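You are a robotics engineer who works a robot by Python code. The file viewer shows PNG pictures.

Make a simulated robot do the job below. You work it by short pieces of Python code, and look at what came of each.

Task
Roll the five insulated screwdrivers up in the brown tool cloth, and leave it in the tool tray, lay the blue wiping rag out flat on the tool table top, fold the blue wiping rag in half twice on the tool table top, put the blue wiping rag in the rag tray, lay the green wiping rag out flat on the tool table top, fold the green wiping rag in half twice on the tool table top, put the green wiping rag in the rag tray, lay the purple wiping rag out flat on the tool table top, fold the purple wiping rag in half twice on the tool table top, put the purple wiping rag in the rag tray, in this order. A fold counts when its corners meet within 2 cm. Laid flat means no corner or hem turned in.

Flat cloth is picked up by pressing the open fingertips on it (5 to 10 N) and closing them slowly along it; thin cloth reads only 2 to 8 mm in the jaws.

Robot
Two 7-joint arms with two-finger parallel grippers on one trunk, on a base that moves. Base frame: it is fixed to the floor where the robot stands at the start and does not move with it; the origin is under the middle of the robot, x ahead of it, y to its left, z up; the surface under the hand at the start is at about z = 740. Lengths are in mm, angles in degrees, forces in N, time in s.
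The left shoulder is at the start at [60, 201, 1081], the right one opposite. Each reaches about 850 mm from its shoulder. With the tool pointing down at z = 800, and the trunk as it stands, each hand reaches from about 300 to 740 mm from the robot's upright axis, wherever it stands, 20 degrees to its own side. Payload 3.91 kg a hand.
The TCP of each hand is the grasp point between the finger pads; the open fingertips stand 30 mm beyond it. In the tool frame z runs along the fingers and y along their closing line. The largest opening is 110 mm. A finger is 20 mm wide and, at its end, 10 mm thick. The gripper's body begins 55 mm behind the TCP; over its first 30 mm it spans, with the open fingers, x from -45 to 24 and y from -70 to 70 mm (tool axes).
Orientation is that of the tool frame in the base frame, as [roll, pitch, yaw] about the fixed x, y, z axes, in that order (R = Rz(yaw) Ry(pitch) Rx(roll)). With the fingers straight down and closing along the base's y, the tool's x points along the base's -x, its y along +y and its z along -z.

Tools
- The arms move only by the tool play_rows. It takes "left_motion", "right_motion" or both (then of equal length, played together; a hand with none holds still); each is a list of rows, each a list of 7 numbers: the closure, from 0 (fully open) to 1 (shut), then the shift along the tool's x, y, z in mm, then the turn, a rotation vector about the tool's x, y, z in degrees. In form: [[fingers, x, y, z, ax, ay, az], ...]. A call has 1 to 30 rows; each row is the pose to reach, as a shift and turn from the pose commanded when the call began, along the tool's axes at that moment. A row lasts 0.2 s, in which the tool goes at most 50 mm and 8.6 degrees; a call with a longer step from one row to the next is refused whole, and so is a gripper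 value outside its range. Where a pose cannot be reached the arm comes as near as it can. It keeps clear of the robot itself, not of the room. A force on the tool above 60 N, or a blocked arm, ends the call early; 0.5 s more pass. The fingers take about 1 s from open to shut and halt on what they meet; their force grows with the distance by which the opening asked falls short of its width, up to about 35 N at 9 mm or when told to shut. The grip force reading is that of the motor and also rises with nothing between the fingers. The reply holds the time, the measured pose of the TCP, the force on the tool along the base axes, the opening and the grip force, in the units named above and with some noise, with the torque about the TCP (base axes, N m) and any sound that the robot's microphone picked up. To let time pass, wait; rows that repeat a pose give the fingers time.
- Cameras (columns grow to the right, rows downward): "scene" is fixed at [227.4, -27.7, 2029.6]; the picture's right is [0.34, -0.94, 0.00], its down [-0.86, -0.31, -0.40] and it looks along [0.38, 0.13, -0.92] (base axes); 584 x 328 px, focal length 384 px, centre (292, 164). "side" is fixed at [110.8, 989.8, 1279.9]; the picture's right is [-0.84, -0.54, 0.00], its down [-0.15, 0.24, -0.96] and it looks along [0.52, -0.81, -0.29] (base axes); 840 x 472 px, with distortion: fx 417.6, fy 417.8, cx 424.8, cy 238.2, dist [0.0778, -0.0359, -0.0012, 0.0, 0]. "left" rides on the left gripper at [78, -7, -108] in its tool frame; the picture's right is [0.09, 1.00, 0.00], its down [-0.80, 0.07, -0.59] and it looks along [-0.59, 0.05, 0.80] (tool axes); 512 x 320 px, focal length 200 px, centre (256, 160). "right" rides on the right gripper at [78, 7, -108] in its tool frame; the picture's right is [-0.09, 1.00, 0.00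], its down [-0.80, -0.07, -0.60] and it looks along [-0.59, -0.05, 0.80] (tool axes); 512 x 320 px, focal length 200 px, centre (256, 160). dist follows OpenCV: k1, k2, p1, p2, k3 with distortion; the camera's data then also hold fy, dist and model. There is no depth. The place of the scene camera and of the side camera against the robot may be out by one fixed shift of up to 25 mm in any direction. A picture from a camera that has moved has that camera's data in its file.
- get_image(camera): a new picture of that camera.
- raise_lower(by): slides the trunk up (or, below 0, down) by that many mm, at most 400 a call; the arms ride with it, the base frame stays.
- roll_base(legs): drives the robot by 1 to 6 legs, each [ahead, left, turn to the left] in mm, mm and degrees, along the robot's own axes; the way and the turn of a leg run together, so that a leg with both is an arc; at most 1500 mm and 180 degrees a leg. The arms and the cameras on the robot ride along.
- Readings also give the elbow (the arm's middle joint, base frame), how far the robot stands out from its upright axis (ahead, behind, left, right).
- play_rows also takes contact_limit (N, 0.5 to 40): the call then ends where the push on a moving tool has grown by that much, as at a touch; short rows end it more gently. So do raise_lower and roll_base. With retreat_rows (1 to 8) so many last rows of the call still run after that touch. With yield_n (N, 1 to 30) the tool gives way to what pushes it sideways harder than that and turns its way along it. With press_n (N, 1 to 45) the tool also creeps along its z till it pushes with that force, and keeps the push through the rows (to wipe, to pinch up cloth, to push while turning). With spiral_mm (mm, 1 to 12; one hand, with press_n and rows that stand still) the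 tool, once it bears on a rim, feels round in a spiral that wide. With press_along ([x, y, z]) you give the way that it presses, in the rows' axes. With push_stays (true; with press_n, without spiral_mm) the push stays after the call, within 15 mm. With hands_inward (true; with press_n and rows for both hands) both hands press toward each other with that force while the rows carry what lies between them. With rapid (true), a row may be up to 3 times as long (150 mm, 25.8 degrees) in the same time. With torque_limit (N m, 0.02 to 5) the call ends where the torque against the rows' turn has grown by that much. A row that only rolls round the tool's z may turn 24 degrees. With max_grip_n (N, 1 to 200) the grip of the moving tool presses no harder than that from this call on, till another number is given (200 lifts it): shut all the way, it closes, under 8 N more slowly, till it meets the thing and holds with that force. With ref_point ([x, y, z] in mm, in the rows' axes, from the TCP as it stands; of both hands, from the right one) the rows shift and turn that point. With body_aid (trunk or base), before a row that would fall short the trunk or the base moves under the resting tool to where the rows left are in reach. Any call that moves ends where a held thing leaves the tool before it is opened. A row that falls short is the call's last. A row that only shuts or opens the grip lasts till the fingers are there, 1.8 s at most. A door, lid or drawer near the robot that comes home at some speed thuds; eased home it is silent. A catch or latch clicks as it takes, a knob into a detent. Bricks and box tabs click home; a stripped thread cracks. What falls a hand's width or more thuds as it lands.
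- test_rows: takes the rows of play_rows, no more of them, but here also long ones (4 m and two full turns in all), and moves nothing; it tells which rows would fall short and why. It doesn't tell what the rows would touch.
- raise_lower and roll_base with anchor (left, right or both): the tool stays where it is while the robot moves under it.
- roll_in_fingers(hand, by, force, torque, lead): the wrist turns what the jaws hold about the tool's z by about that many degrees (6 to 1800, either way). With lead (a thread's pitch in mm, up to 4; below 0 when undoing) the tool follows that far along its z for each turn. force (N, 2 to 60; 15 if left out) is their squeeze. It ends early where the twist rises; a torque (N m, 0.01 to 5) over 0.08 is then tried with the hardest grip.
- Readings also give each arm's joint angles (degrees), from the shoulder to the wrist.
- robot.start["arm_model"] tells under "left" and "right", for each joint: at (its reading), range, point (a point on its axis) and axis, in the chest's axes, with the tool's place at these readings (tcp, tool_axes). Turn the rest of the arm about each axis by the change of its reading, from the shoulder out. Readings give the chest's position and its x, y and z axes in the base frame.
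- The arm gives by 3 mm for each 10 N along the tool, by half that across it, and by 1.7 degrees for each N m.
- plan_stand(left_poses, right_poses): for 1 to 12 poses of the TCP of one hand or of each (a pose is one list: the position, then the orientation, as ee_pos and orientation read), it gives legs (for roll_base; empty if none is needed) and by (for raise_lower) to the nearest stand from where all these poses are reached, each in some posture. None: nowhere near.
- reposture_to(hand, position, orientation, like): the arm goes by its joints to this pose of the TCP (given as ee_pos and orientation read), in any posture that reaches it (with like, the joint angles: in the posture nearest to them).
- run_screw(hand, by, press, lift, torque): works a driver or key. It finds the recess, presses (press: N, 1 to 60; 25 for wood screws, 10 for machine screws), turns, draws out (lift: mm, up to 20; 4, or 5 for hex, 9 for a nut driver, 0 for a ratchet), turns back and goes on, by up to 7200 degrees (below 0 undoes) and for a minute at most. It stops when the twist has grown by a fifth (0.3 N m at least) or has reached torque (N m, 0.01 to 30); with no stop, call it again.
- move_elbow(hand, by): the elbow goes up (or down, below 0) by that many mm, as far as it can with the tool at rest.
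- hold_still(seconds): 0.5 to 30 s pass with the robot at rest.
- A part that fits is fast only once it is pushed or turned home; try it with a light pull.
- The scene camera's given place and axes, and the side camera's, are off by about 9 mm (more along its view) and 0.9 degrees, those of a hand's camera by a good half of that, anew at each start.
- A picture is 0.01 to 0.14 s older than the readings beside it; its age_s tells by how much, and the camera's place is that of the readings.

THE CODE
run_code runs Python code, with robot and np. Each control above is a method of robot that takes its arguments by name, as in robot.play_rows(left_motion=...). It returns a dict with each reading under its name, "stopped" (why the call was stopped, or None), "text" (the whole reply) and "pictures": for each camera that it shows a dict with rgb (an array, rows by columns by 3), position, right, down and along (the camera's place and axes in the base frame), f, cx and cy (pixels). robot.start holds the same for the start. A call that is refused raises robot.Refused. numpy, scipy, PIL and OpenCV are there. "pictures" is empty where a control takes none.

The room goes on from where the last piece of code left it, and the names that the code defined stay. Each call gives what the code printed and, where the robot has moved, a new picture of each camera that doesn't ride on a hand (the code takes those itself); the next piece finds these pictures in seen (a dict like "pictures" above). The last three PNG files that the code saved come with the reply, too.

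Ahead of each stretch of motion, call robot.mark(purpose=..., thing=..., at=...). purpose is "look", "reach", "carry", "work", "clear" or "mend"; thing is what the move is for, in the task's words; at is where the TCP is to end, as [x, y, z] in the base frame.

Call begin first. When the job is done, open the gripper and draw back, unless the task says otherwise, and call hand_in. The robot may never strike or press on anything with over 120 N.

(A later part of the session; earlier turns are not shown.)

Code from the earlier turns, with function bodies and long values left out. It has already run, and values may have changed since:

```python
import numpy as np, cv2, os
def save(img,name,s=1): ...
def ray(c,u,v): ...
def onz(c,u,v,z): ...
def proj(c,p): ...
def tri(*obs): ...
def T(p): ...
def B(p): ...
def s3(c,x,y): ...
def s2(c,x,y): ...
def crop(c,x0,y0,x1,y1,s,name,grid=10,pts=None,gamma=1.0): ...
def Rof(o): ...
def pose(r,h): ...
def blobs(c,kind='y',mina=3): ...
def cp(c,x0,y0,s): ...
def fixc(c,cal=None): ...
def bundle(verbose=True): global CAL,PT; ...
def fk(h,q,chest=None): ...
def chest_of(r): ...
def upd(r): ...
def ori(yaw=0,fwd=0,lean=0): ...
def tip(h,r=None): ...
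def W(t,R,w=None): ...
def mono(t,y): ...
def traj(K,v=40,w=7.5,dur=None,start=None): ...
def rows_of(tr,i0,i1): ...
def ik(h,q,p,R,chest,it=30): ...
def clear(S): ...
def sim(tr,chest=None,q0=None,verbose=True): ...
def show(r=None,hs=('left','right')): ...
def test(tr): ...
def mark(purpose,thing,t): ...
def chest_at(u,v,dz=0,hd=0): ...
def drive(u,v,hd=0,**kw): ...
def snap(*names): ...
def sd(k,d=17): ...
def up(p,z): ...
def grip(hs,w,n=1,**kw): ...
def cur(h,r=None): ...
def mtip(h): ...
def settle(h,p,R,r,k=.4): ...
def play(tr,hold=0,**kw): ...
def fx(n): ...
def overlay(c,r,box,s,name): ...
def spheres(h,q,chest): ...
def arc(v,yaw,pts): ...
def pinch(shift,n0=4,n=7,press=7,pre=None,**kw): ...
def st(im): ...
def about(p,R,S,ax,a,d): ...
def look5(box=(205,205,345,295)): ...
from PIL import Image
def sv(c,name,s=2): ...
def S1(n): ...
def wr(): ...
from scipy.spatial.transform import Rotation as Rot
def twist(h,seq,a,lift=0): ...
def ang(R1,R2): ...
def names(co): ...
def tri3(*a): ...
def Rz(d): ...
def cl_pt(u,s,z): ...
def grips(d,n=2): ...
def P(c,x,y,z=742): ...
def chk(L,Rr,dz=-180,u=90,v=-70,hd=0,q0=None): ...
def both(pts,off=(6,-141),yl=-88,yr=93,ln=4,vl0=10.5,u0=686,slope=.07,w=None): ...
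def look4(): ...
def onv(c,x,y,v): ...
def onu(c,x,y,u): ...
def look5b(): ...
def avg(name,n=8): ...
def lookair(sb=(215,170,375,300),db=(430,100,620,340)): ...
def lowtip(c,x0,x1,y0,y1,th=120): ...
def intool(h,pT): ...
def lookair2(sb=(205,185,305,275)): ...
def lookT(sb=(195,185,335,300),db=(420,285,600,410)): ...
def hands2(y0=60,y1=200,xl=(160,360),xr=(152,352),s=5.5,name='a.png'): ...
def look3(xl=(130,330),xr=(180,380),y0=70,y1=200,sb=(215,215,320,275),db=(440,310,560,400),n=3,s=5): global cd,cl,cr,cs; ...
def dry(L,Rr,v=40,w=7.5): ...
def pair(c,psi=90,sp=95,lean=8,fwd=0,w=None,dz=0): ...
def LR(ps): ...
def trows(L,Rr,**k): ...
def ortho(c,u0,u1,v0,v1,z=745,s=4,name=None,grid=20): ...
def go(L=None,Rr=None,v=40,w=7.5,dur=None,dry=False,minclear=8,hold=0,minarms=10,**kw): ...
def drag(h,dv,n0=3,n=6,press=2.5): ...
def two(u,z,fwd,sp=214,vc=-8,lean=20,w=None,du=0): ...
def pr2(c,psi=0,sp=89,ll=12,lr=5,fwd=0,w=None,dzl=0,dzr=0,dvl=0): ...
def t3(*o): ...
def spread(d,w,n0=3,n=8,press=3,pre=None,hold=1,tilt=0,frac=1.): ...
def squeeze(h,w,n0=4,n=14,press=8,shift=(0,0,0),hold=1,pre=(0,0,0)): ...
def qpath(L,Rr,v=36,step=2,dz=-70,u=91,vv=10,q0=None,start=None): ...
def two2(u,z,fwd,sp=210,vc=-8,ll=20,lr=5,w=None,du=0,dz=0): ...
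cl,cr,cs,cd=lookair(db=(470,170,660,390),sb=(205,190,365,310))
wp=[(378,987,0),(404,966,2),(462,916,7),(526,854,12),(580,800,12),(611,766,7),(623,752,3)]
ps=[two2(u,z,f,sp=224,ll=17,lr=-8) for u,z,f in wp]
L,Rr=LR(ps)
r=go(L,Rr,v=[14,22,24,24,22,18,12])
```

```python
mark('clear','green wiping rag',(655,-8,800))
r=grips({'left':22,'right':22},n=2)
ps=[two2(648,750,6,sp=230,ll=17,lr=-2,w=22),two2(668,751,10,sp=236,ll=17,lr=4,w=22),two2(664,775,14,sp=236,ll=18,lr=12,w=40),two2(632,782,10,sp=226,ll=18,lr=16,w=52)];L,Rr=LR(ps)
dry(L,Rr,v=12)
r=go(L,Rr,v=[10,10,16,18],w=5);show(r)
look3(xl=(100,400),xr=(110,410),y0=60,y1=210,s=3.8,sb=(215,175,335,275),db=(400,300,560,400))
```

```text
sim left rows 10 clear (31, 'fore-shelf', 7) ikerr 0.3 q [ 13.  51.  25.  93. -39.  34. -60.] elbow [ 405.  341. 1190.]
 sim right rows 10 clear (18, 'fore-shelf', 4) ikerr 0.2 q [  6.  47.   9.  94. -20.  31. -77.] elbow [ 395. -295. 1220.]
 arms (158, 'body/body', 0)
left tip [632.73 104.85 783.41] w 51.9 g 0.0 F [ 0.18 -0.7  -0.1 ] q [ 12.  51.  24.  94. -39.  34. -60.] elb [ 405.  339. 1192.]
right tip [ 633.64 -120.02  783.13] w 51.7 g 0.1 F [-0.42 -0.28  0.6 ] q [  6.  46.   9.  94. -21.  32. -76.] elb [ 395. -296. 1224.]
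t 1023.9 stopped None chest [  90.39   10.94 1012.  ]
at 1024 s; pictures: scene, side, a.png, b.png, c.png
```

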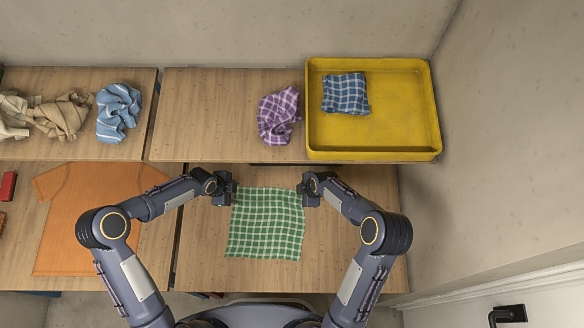

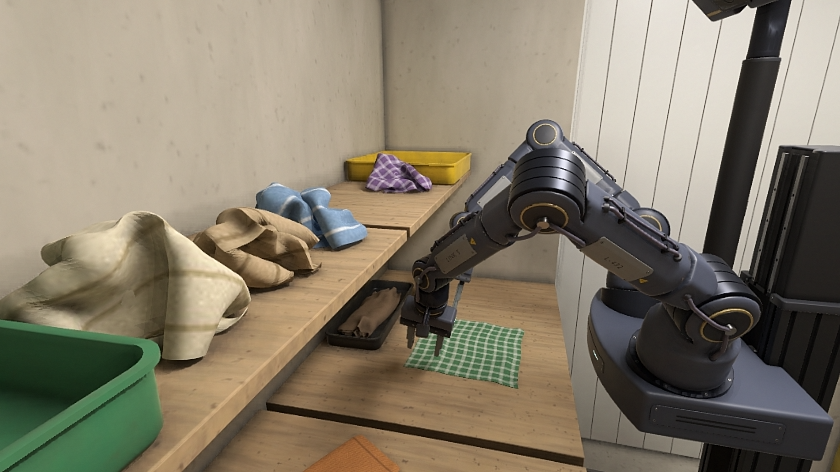

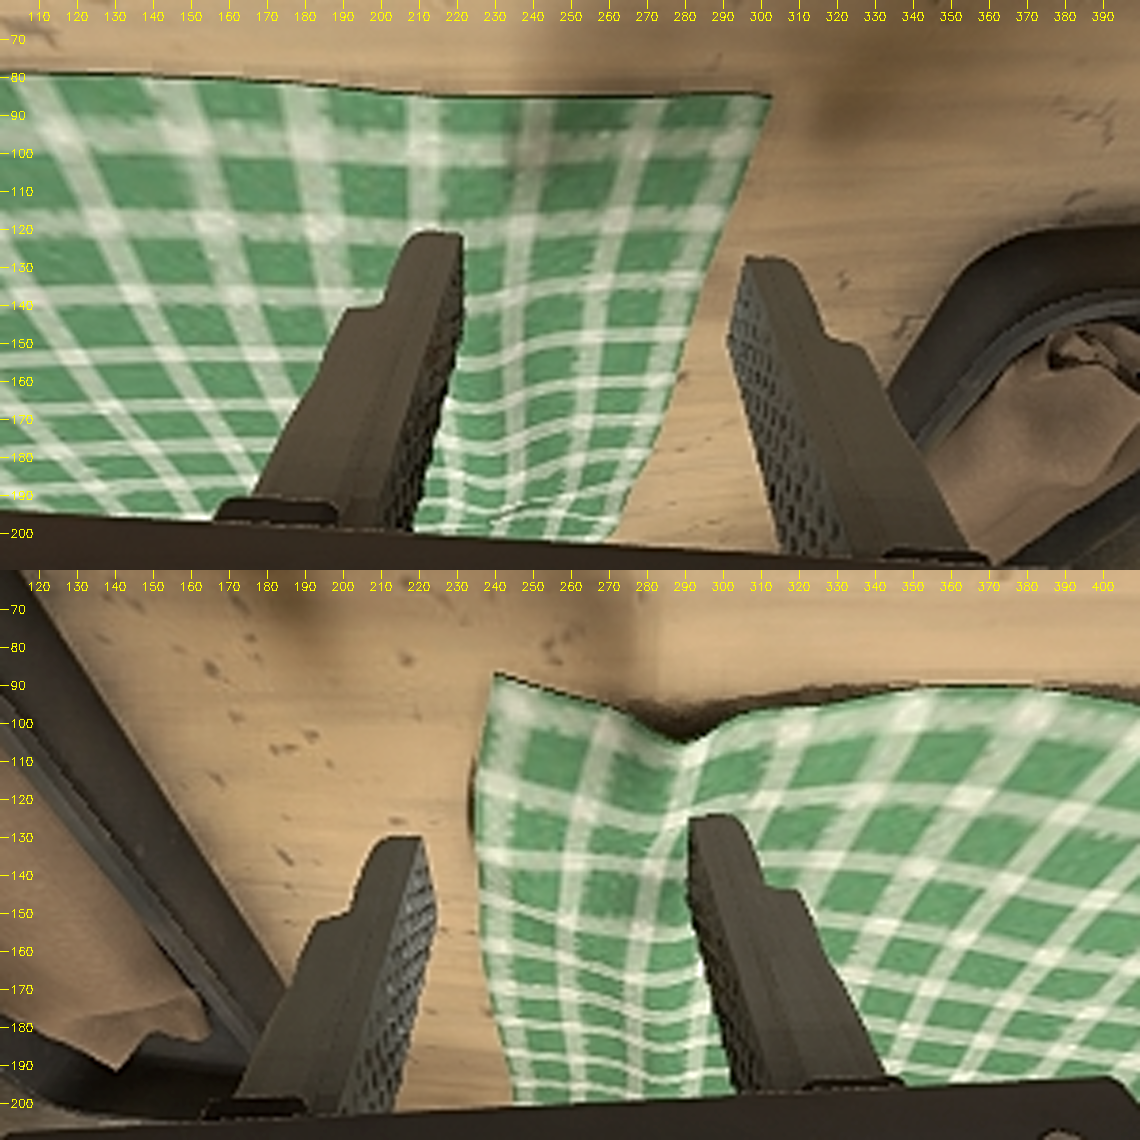

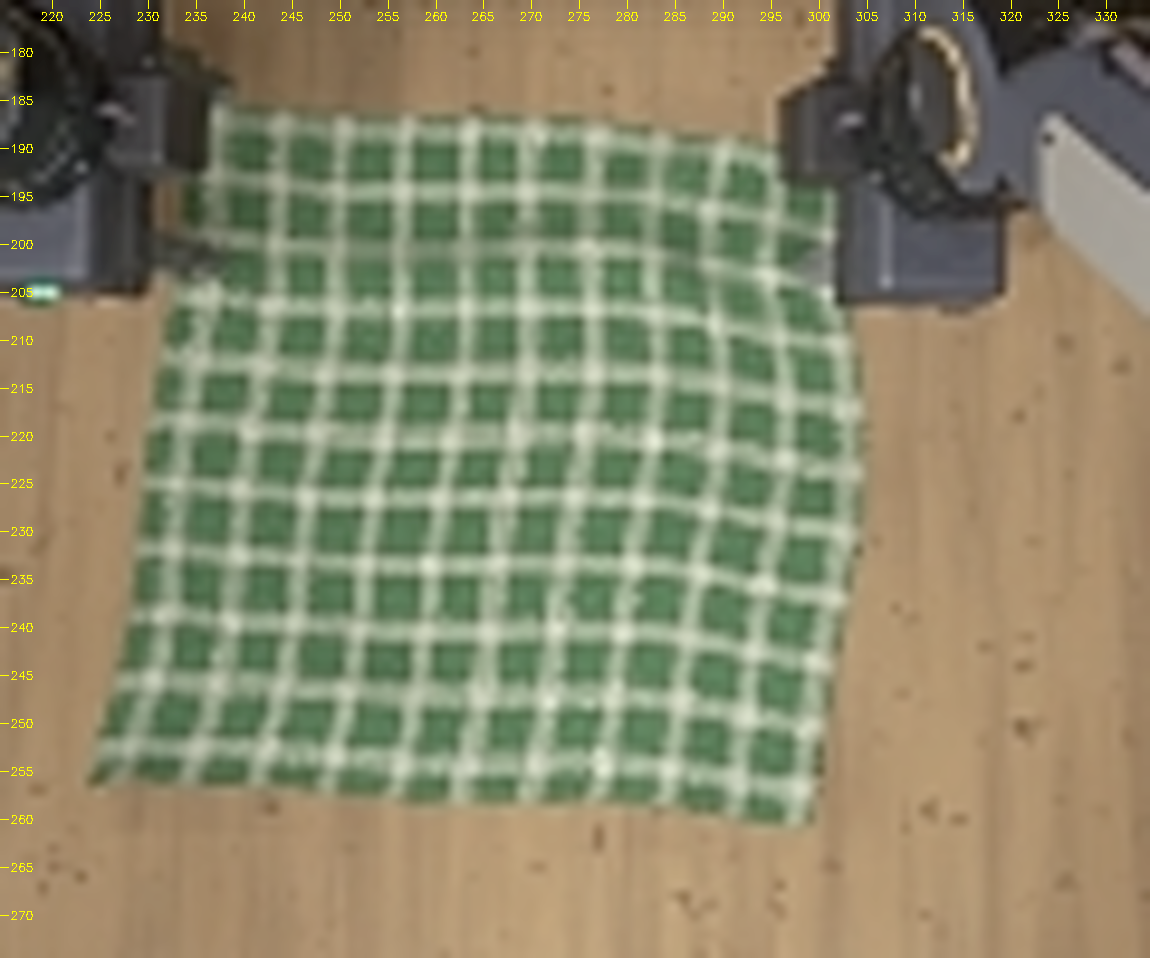

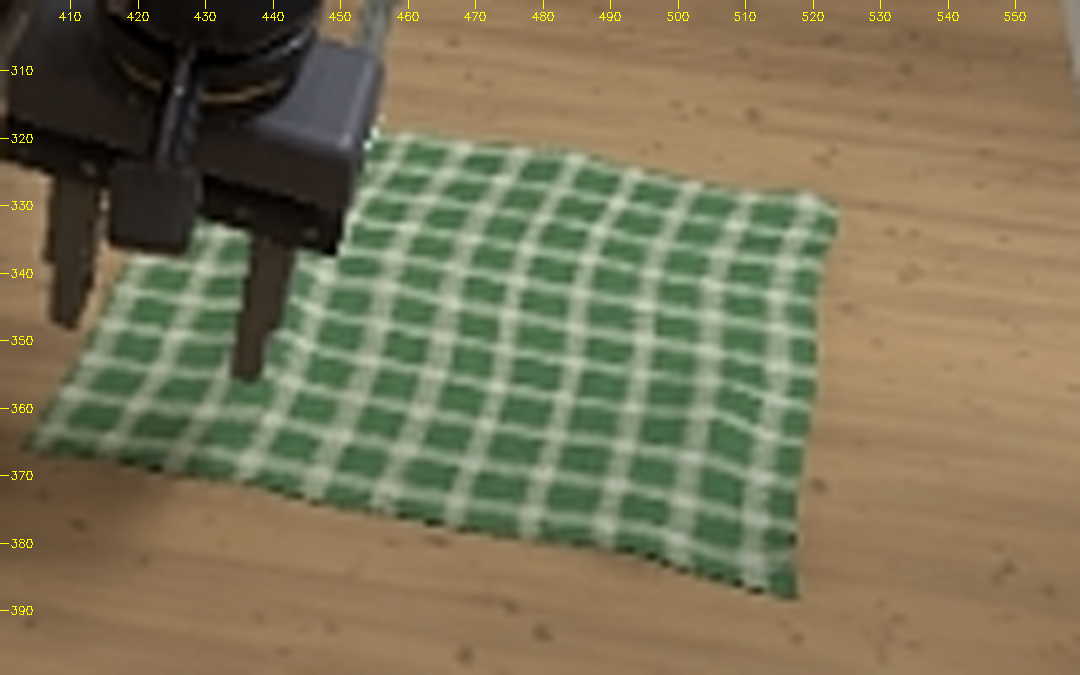

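```python
r=upd(robot.hold_still(seconds=0.6))
print('FL',P(cl,303,85,741),P(cd,403,366.5,741),'FR',P(cr,240,87,741))
print('NL',P(cs,223.5,256.5,741),P(cd,518,388.5,741),'NR',P(cs,299,261,741),P(cd,524,331,741))
a=ortho(cl,390,700,-150,160,z=741,s=2.4);b=ortho(cr,390,700,-150,160,z=741,s=2.4)
Image.fromarray(np.hstack([a,b])).save('a.png')
Image.fromarray(ortho(cs,380,700,-160,160,z=741,s=3)).save('b.png')
```

```text
FL [677.6 118.2 741. ] [673.5 118.2 741. ] FR [ 651.3 -139.6  741. ]
NL [421.5 136.5 741. ] [419.6 135.1 741. ] NR [ 409.3 -115.7  741. ] [ 409. -115.  741.]
at 1024 s; pictures: scene, side, a.png, b.png
```

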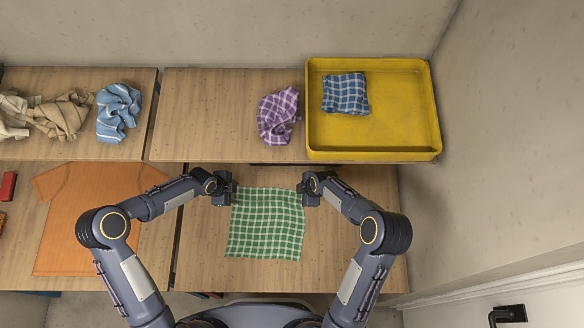

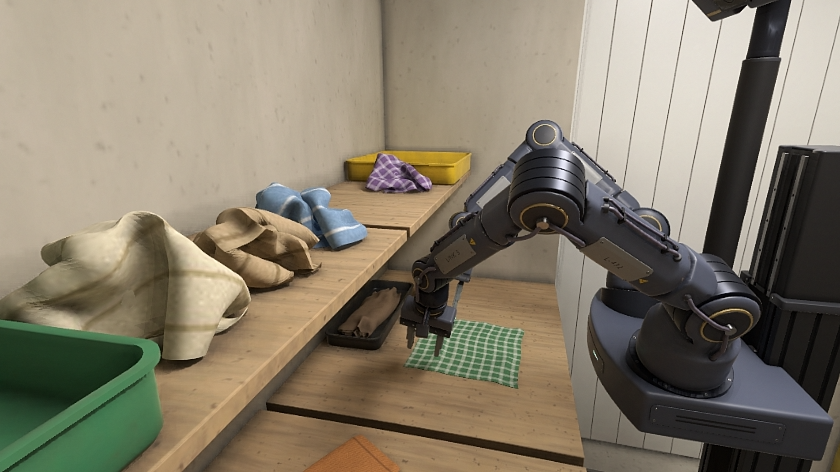

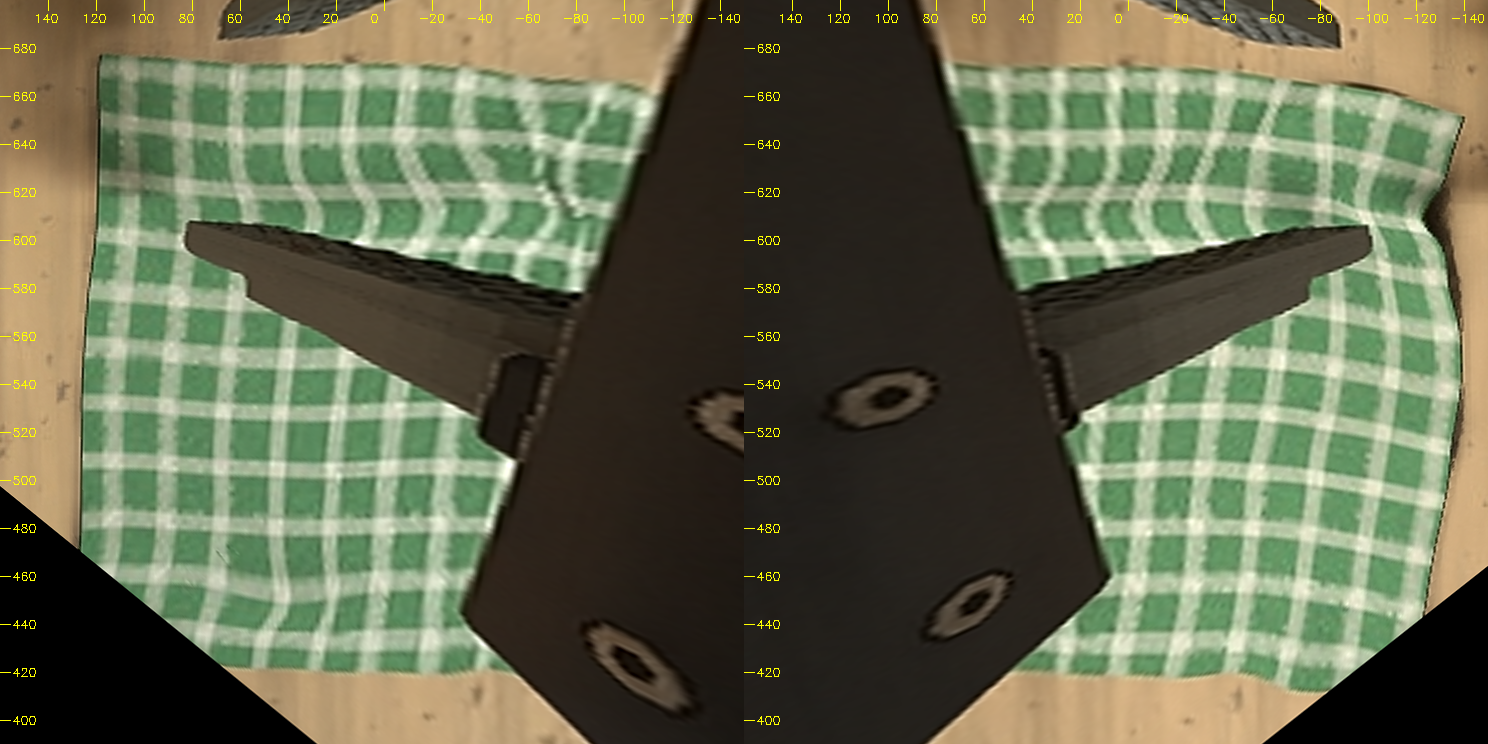

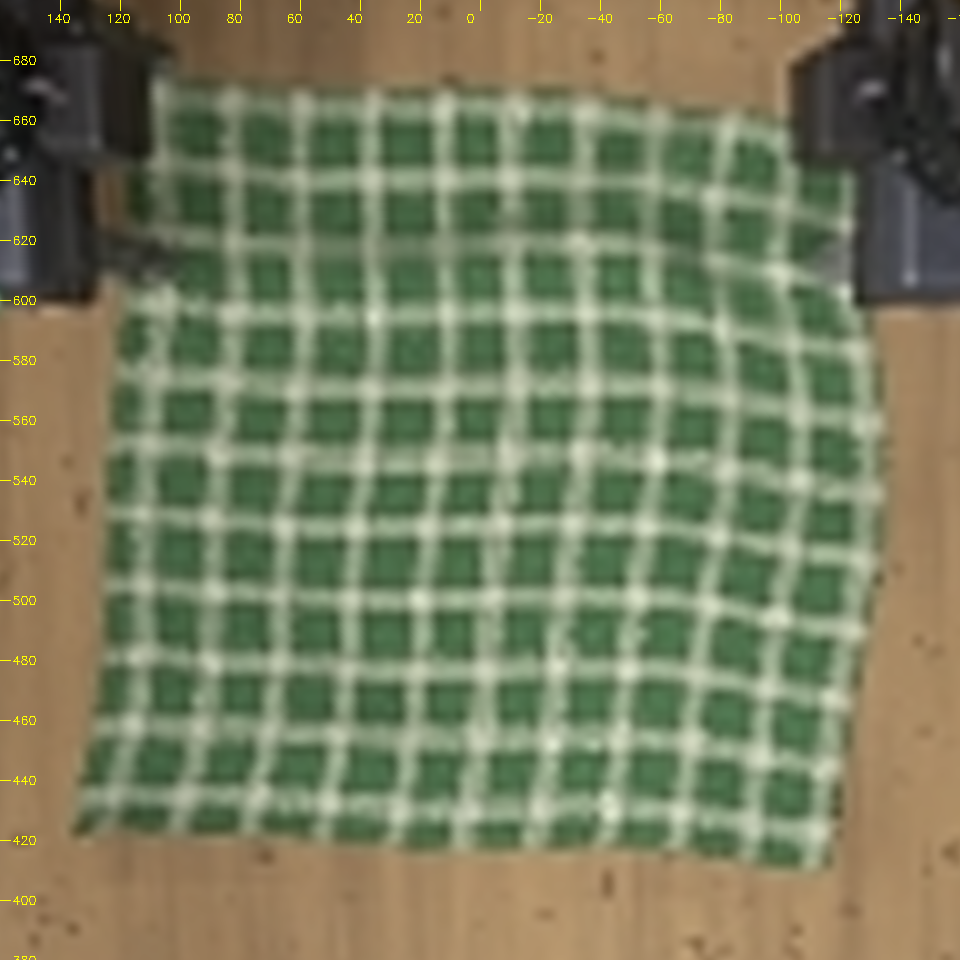

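```python
def LRw(l,r_,yl=-3,yr=-7,ln=14,f=0,w=None):
    F=Rot.from_euler('y',-f,degrees=True).as_matrix()
    return W(l,Rz(yl)@F@ori(-90,0,-ln),w),W(r_,Rz(yr)@F@ori(90,0,ln),w)
ps=[LRw((640,102,762),(623,-115,762),f=3,w=52),LRw((641,101,748),(622,-114,748),w=52)];L,Rr=LR(ps)
dry(L,Rr,v=14,w=5)
mark('reach','green wiping rag',(632,-7,777))
r=go(L,Rr,v=[14,10],w=5);show(r)
look3(xl=(160,360),xr=(160,360),y0=80,y1=190,s=5.5,sb=(215,175,335,275),db=(400,300,560,400))
```

```text
sim left rows 5 clear (22, 'fore-shelf', 3) ikerr 0.2 q [ 10.  61.  24.  80. -36.  49. -64.] elbow [ 439.  317. 1149.]
 sim right rows 5 clear (30, 'fore-shelf', 1) ikerr 0.3 q [  3.  53.   6.  88. -18.  38. -69.] elbow [ 420. -274. 1197.]
 arms (183, 'body/body', 5)
left tip [640.98 102.63 747.09] w 51.9 g 0.0 F [-0.09  0.03 -0.1 ] q [ 10.  61.  24.  80. -36.  49. -64.] elb [ 440.  315. 1151.]
right tip [ 620.78 -115.01  749.87] w 51.7 g 0.1 F [ 0.4  -0.36 -0.1 ] q [  3.  52.   6.  89. -18.  38. -69.] elb [ 419. -276. 1199.]
t 1025.7 stopped None chest [  90.71   10.93 1012.  ]
at 1026 s; pictures: scene, side, a.png, b.png, c.png
```

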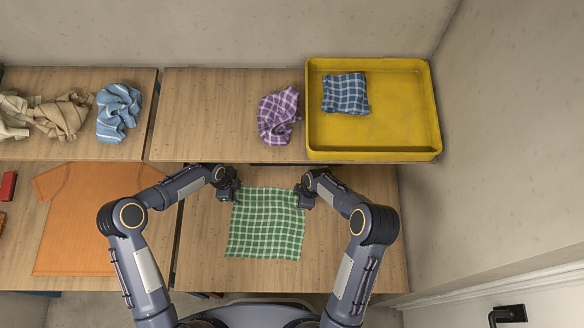

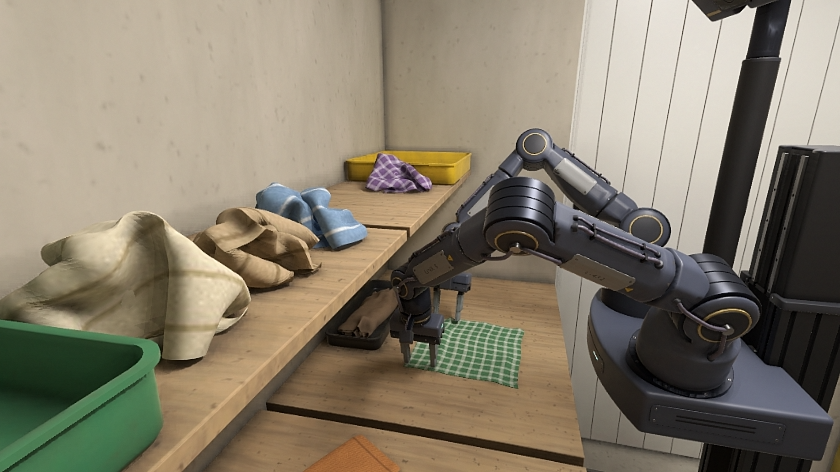

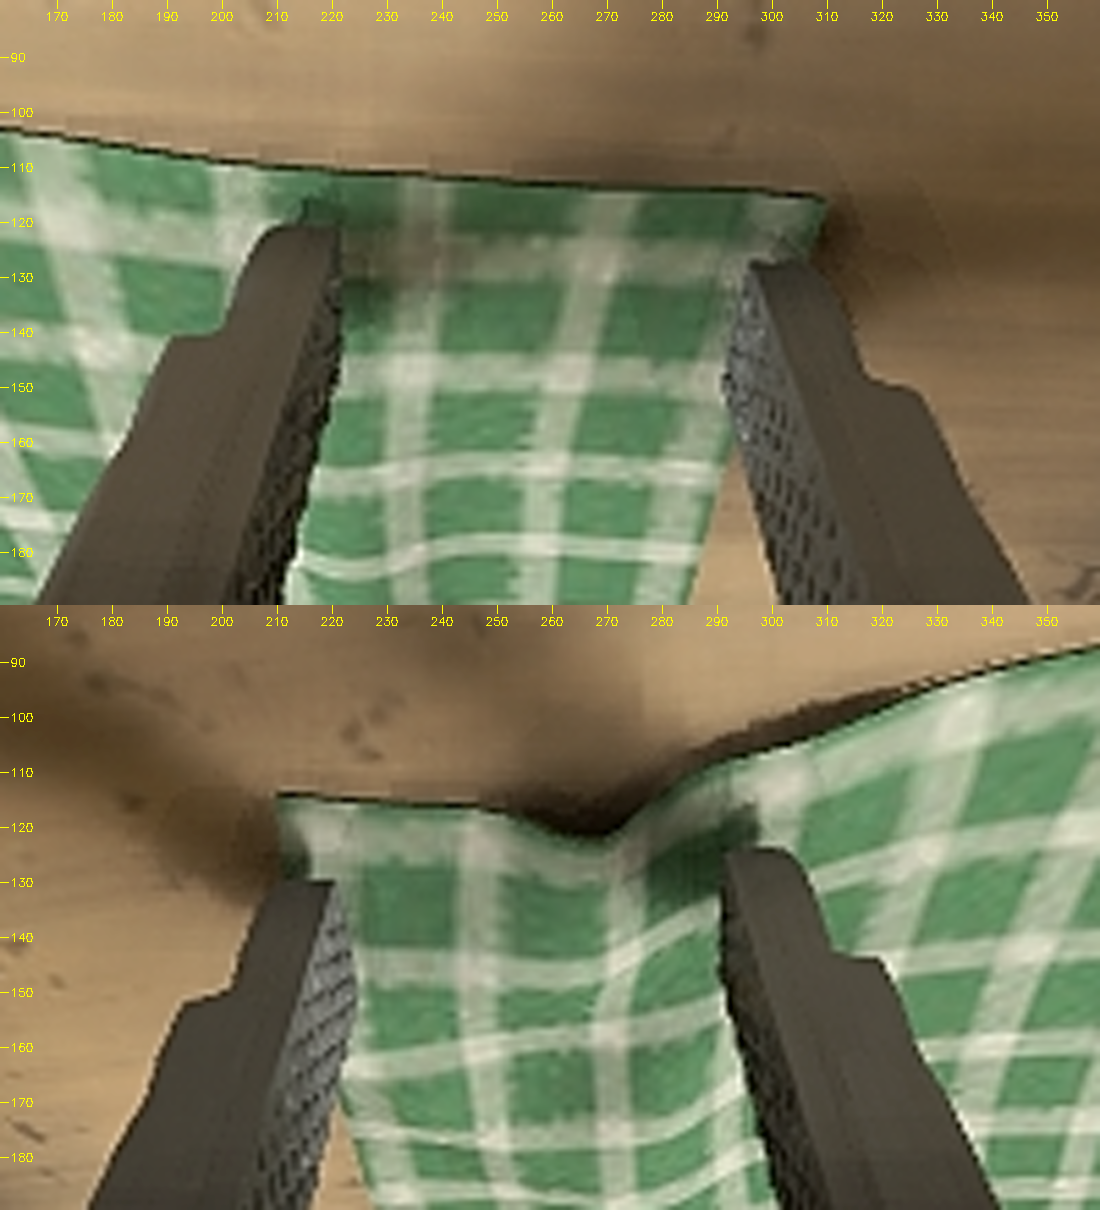

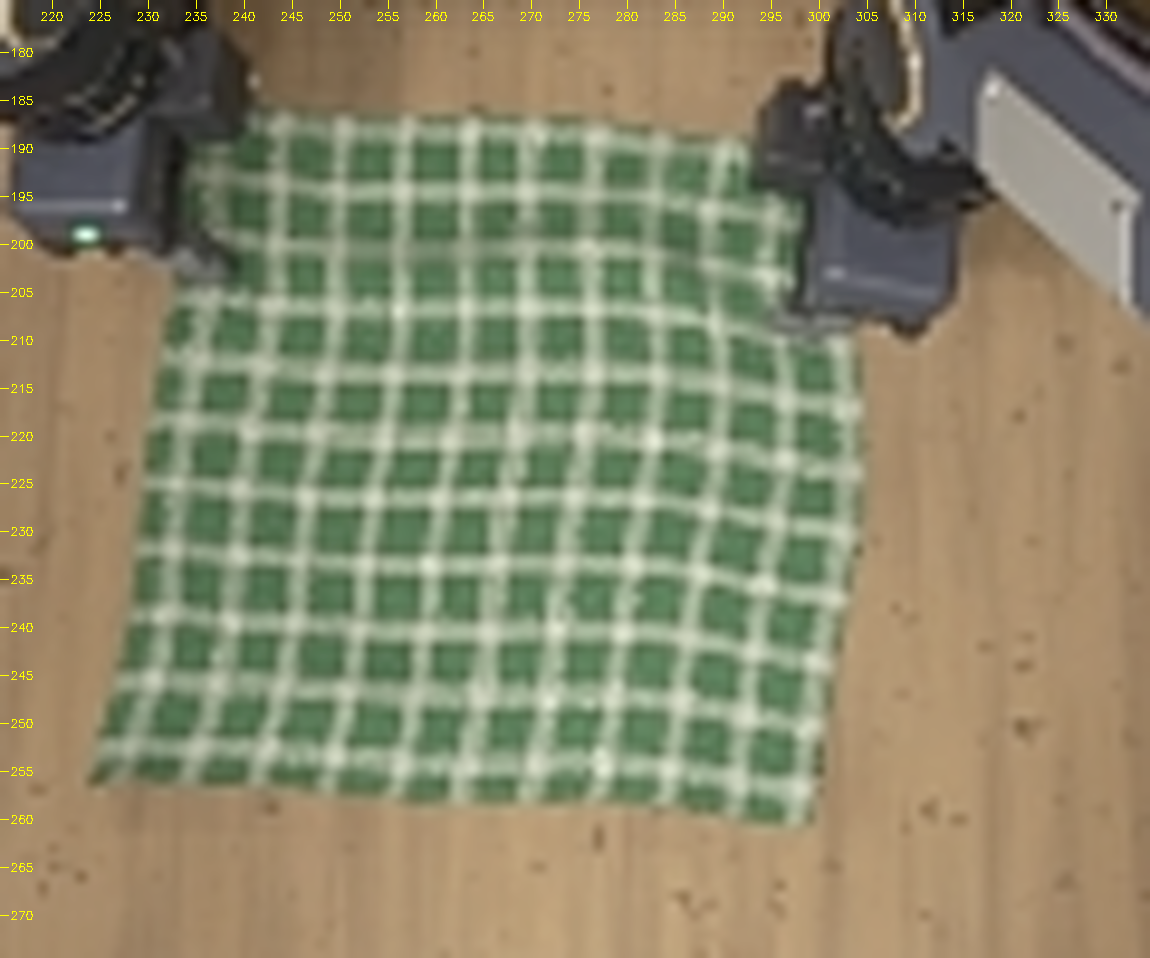

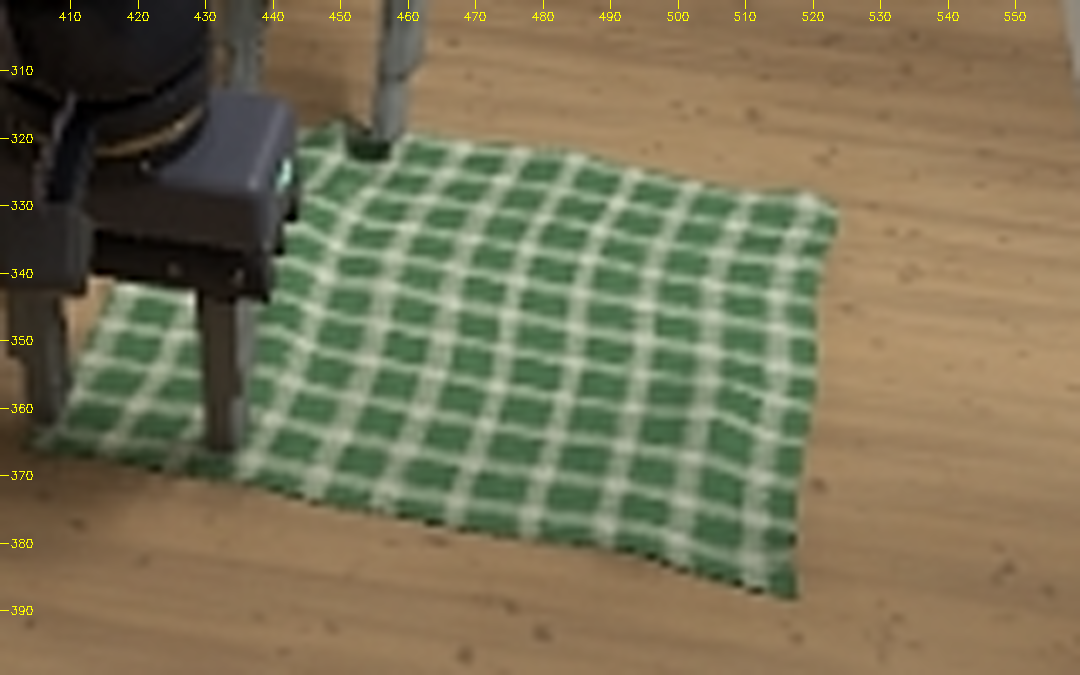

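```python
dl=Rz(-3)@np.array([-1.,0,0]);dr=Rz(-7)@np.array([-1.,0,0])
r=pinch({'left':dl*20,'right':dr*20},n0=5,n=12,press=8,pre={'left':dl*2,'right':dr*2});show(r)
look3(xl=(160,360),xr=(160,360),y0=80,y1=190,s=5.5,sb=(215,175,335,275),db=(400,300,560,400))
```

```text
left tip [620.15 100.57 744.49] w 2.5 g 35.2 F [2.34 0.02 7.  ] q [ 10.  59.  23.  86. -37.  45. -62.] elb [ 433.  320. 1159.]
right tip [ 601.73 -109.45  743.82] w 3.9 g 3.8 F [ 1.1 -0.5  7.8] q [  3.  52.   5.  94. -18.  34. -67.] elb [ 416. -274. 1205.]
t 1029.6 stopped None chest [  90.17   10.91 1012.  ]
at 1030 s; pictures: scene, side, a.png, b.png, c.png
```

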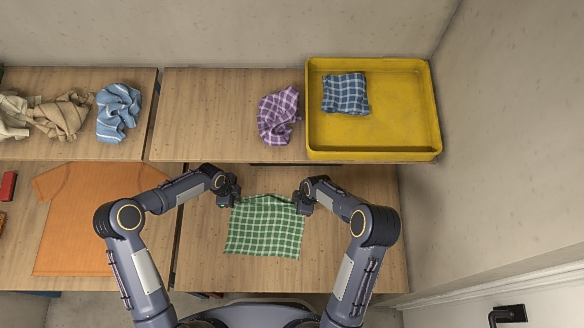

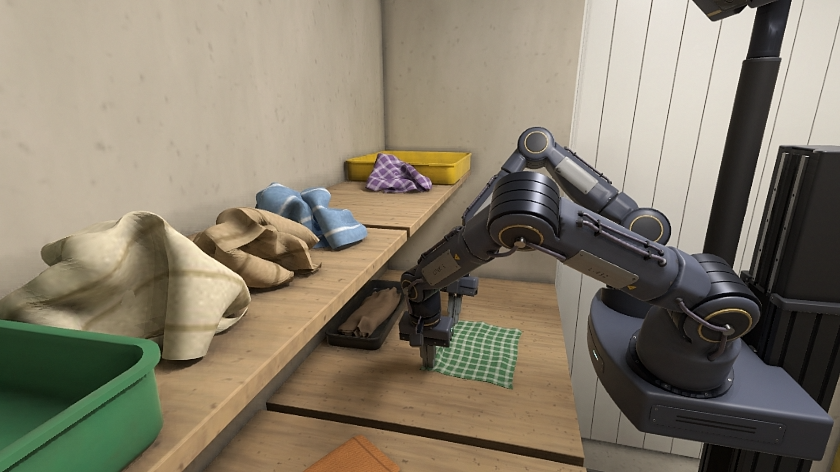

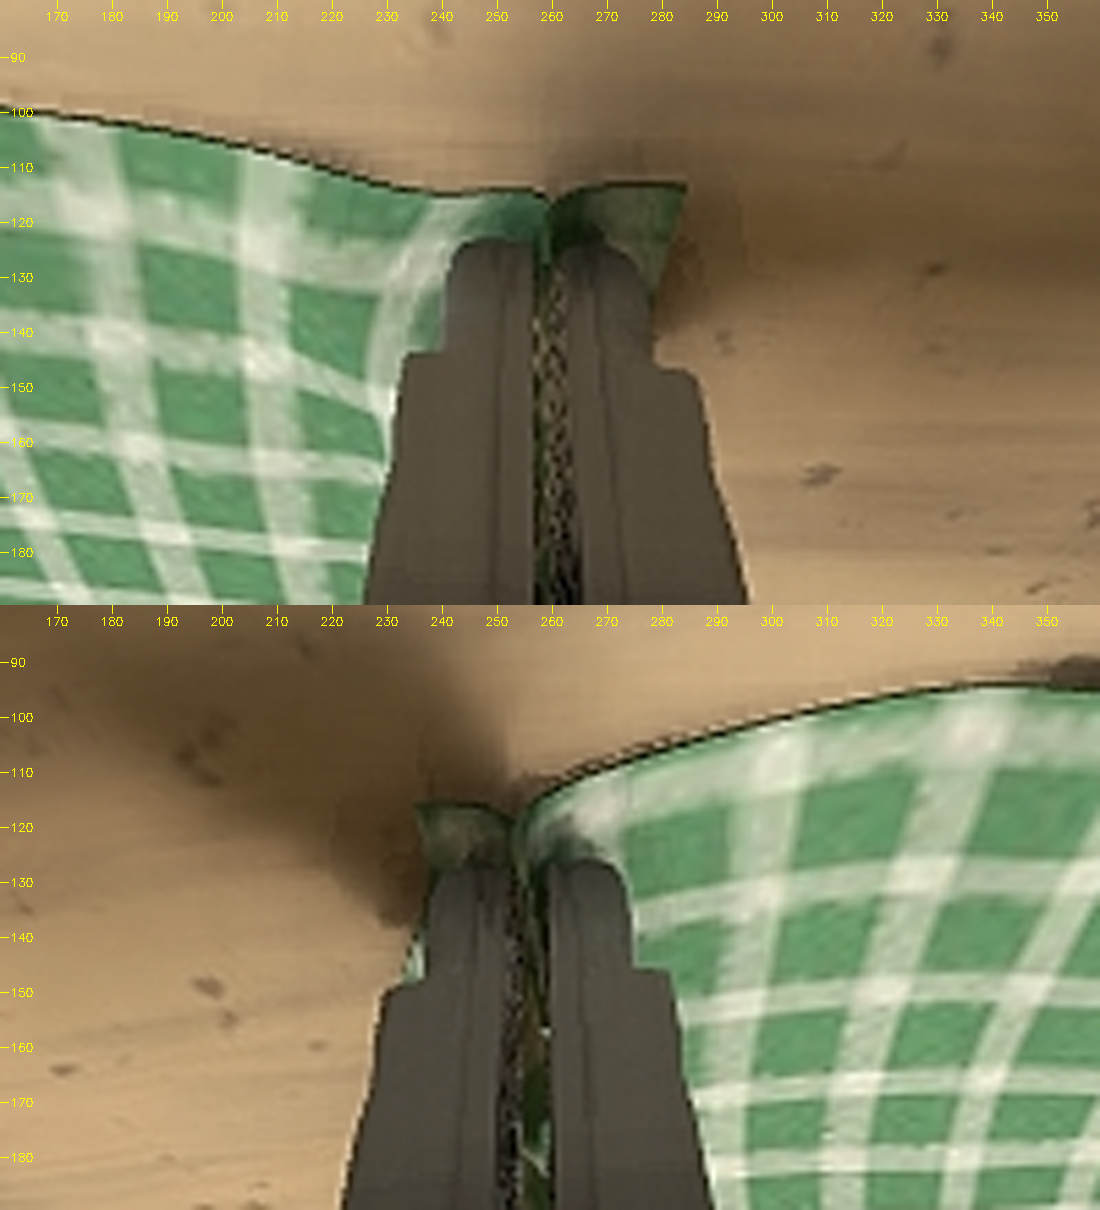

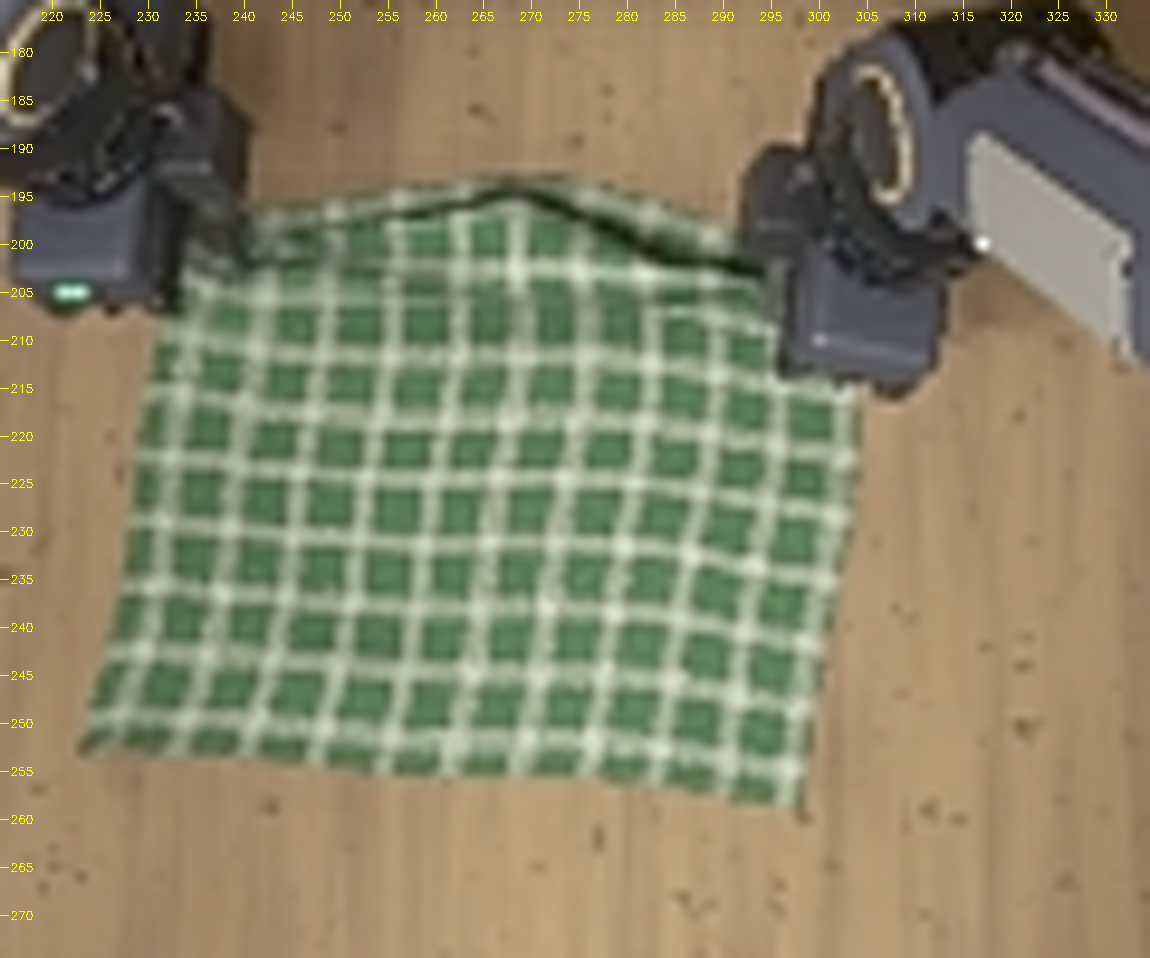

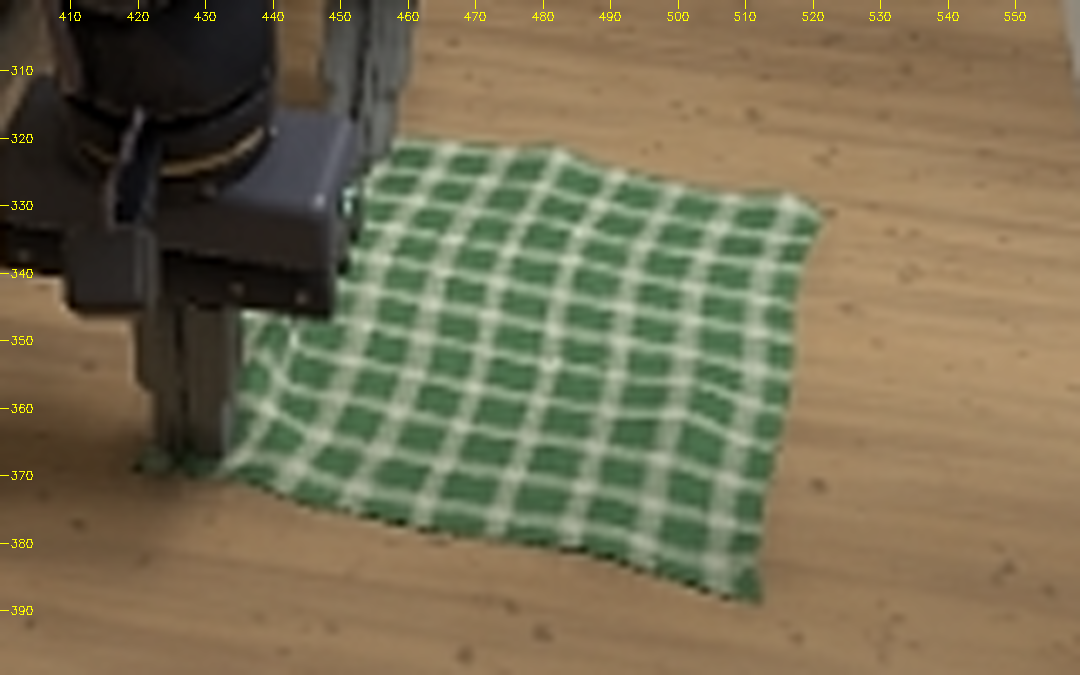

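```python
print('NL',P(cs,222.5,253.5,741),P(cd,512.5,389,741),'NR',P(cs,297.5,258.5,741),P(cd,521.5,331.5,741))
arc=[((613,102,760),(596,-111,760),3),((594,104,788),(579,-110,785),7),((557,107,808),(544,-108,802),6),((530,109,794),(519,-105,790),3),((508,111,770),(499,-103,768),0),((498,112,754),(490,-102,754),0)]
ps=[LRw(a,b,yl=-3.5,yr=-5,f=f) for a,b,f in arc];L,Rr=LR(ps)
dry(L,Rr,v=16)
mark('work','green wiping rag',(494,5,783))
r=go(L,Rr,v=[12,16,18,16,14,10]);show(r)
look3(xl=(130,360),xr=(160,390),y0=70,y1=190,s=5,sb=(215,195,325,275),db=(440,300,560,400))
```

```text
NL [431.3 140.6 741. ] [430.6 139.7 741. ] NR [ 417.4 -110.6  741. ] [ 415.4 -110.6  741. ]
 sim left rows 12 clear (34, 'fore-shelf', 0) ikerr 0.2 q [ 10.  45.  19. 114. -41.  31. -53.] elbow [ 385.  335. 1219.]
 sim right rows 12 clear (45, 'fore-shelf', 0) ikerr 0.3 q [ -1.  41.   2. 118. -21.  21. -62.] elbow [ 374. -271. 1251.]
 arms (178, 'body/body', 0)
left tip [495.42 113.78 751.3 ] w 2.3 g 35.0 F [-0.17 -0.79  0.5 ] q [ 10.  46.  18. 114. -41.  30. -53.] elb [ 387.  335. 1220.]
right tip [ 489.43 -104.09  751.67] w 2.7 g 34.9 F [-0.67 -0.08  1.3 ] q [ -1.  42.   2. 118. -22.  21. -62.] elb [ 377. -272. 1246.]
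t 1032.5 stopped None chest [  90.17   10.91 1012.  ]
at 1033 s; pictures: scene, side, a.png, b.png, c.png
```

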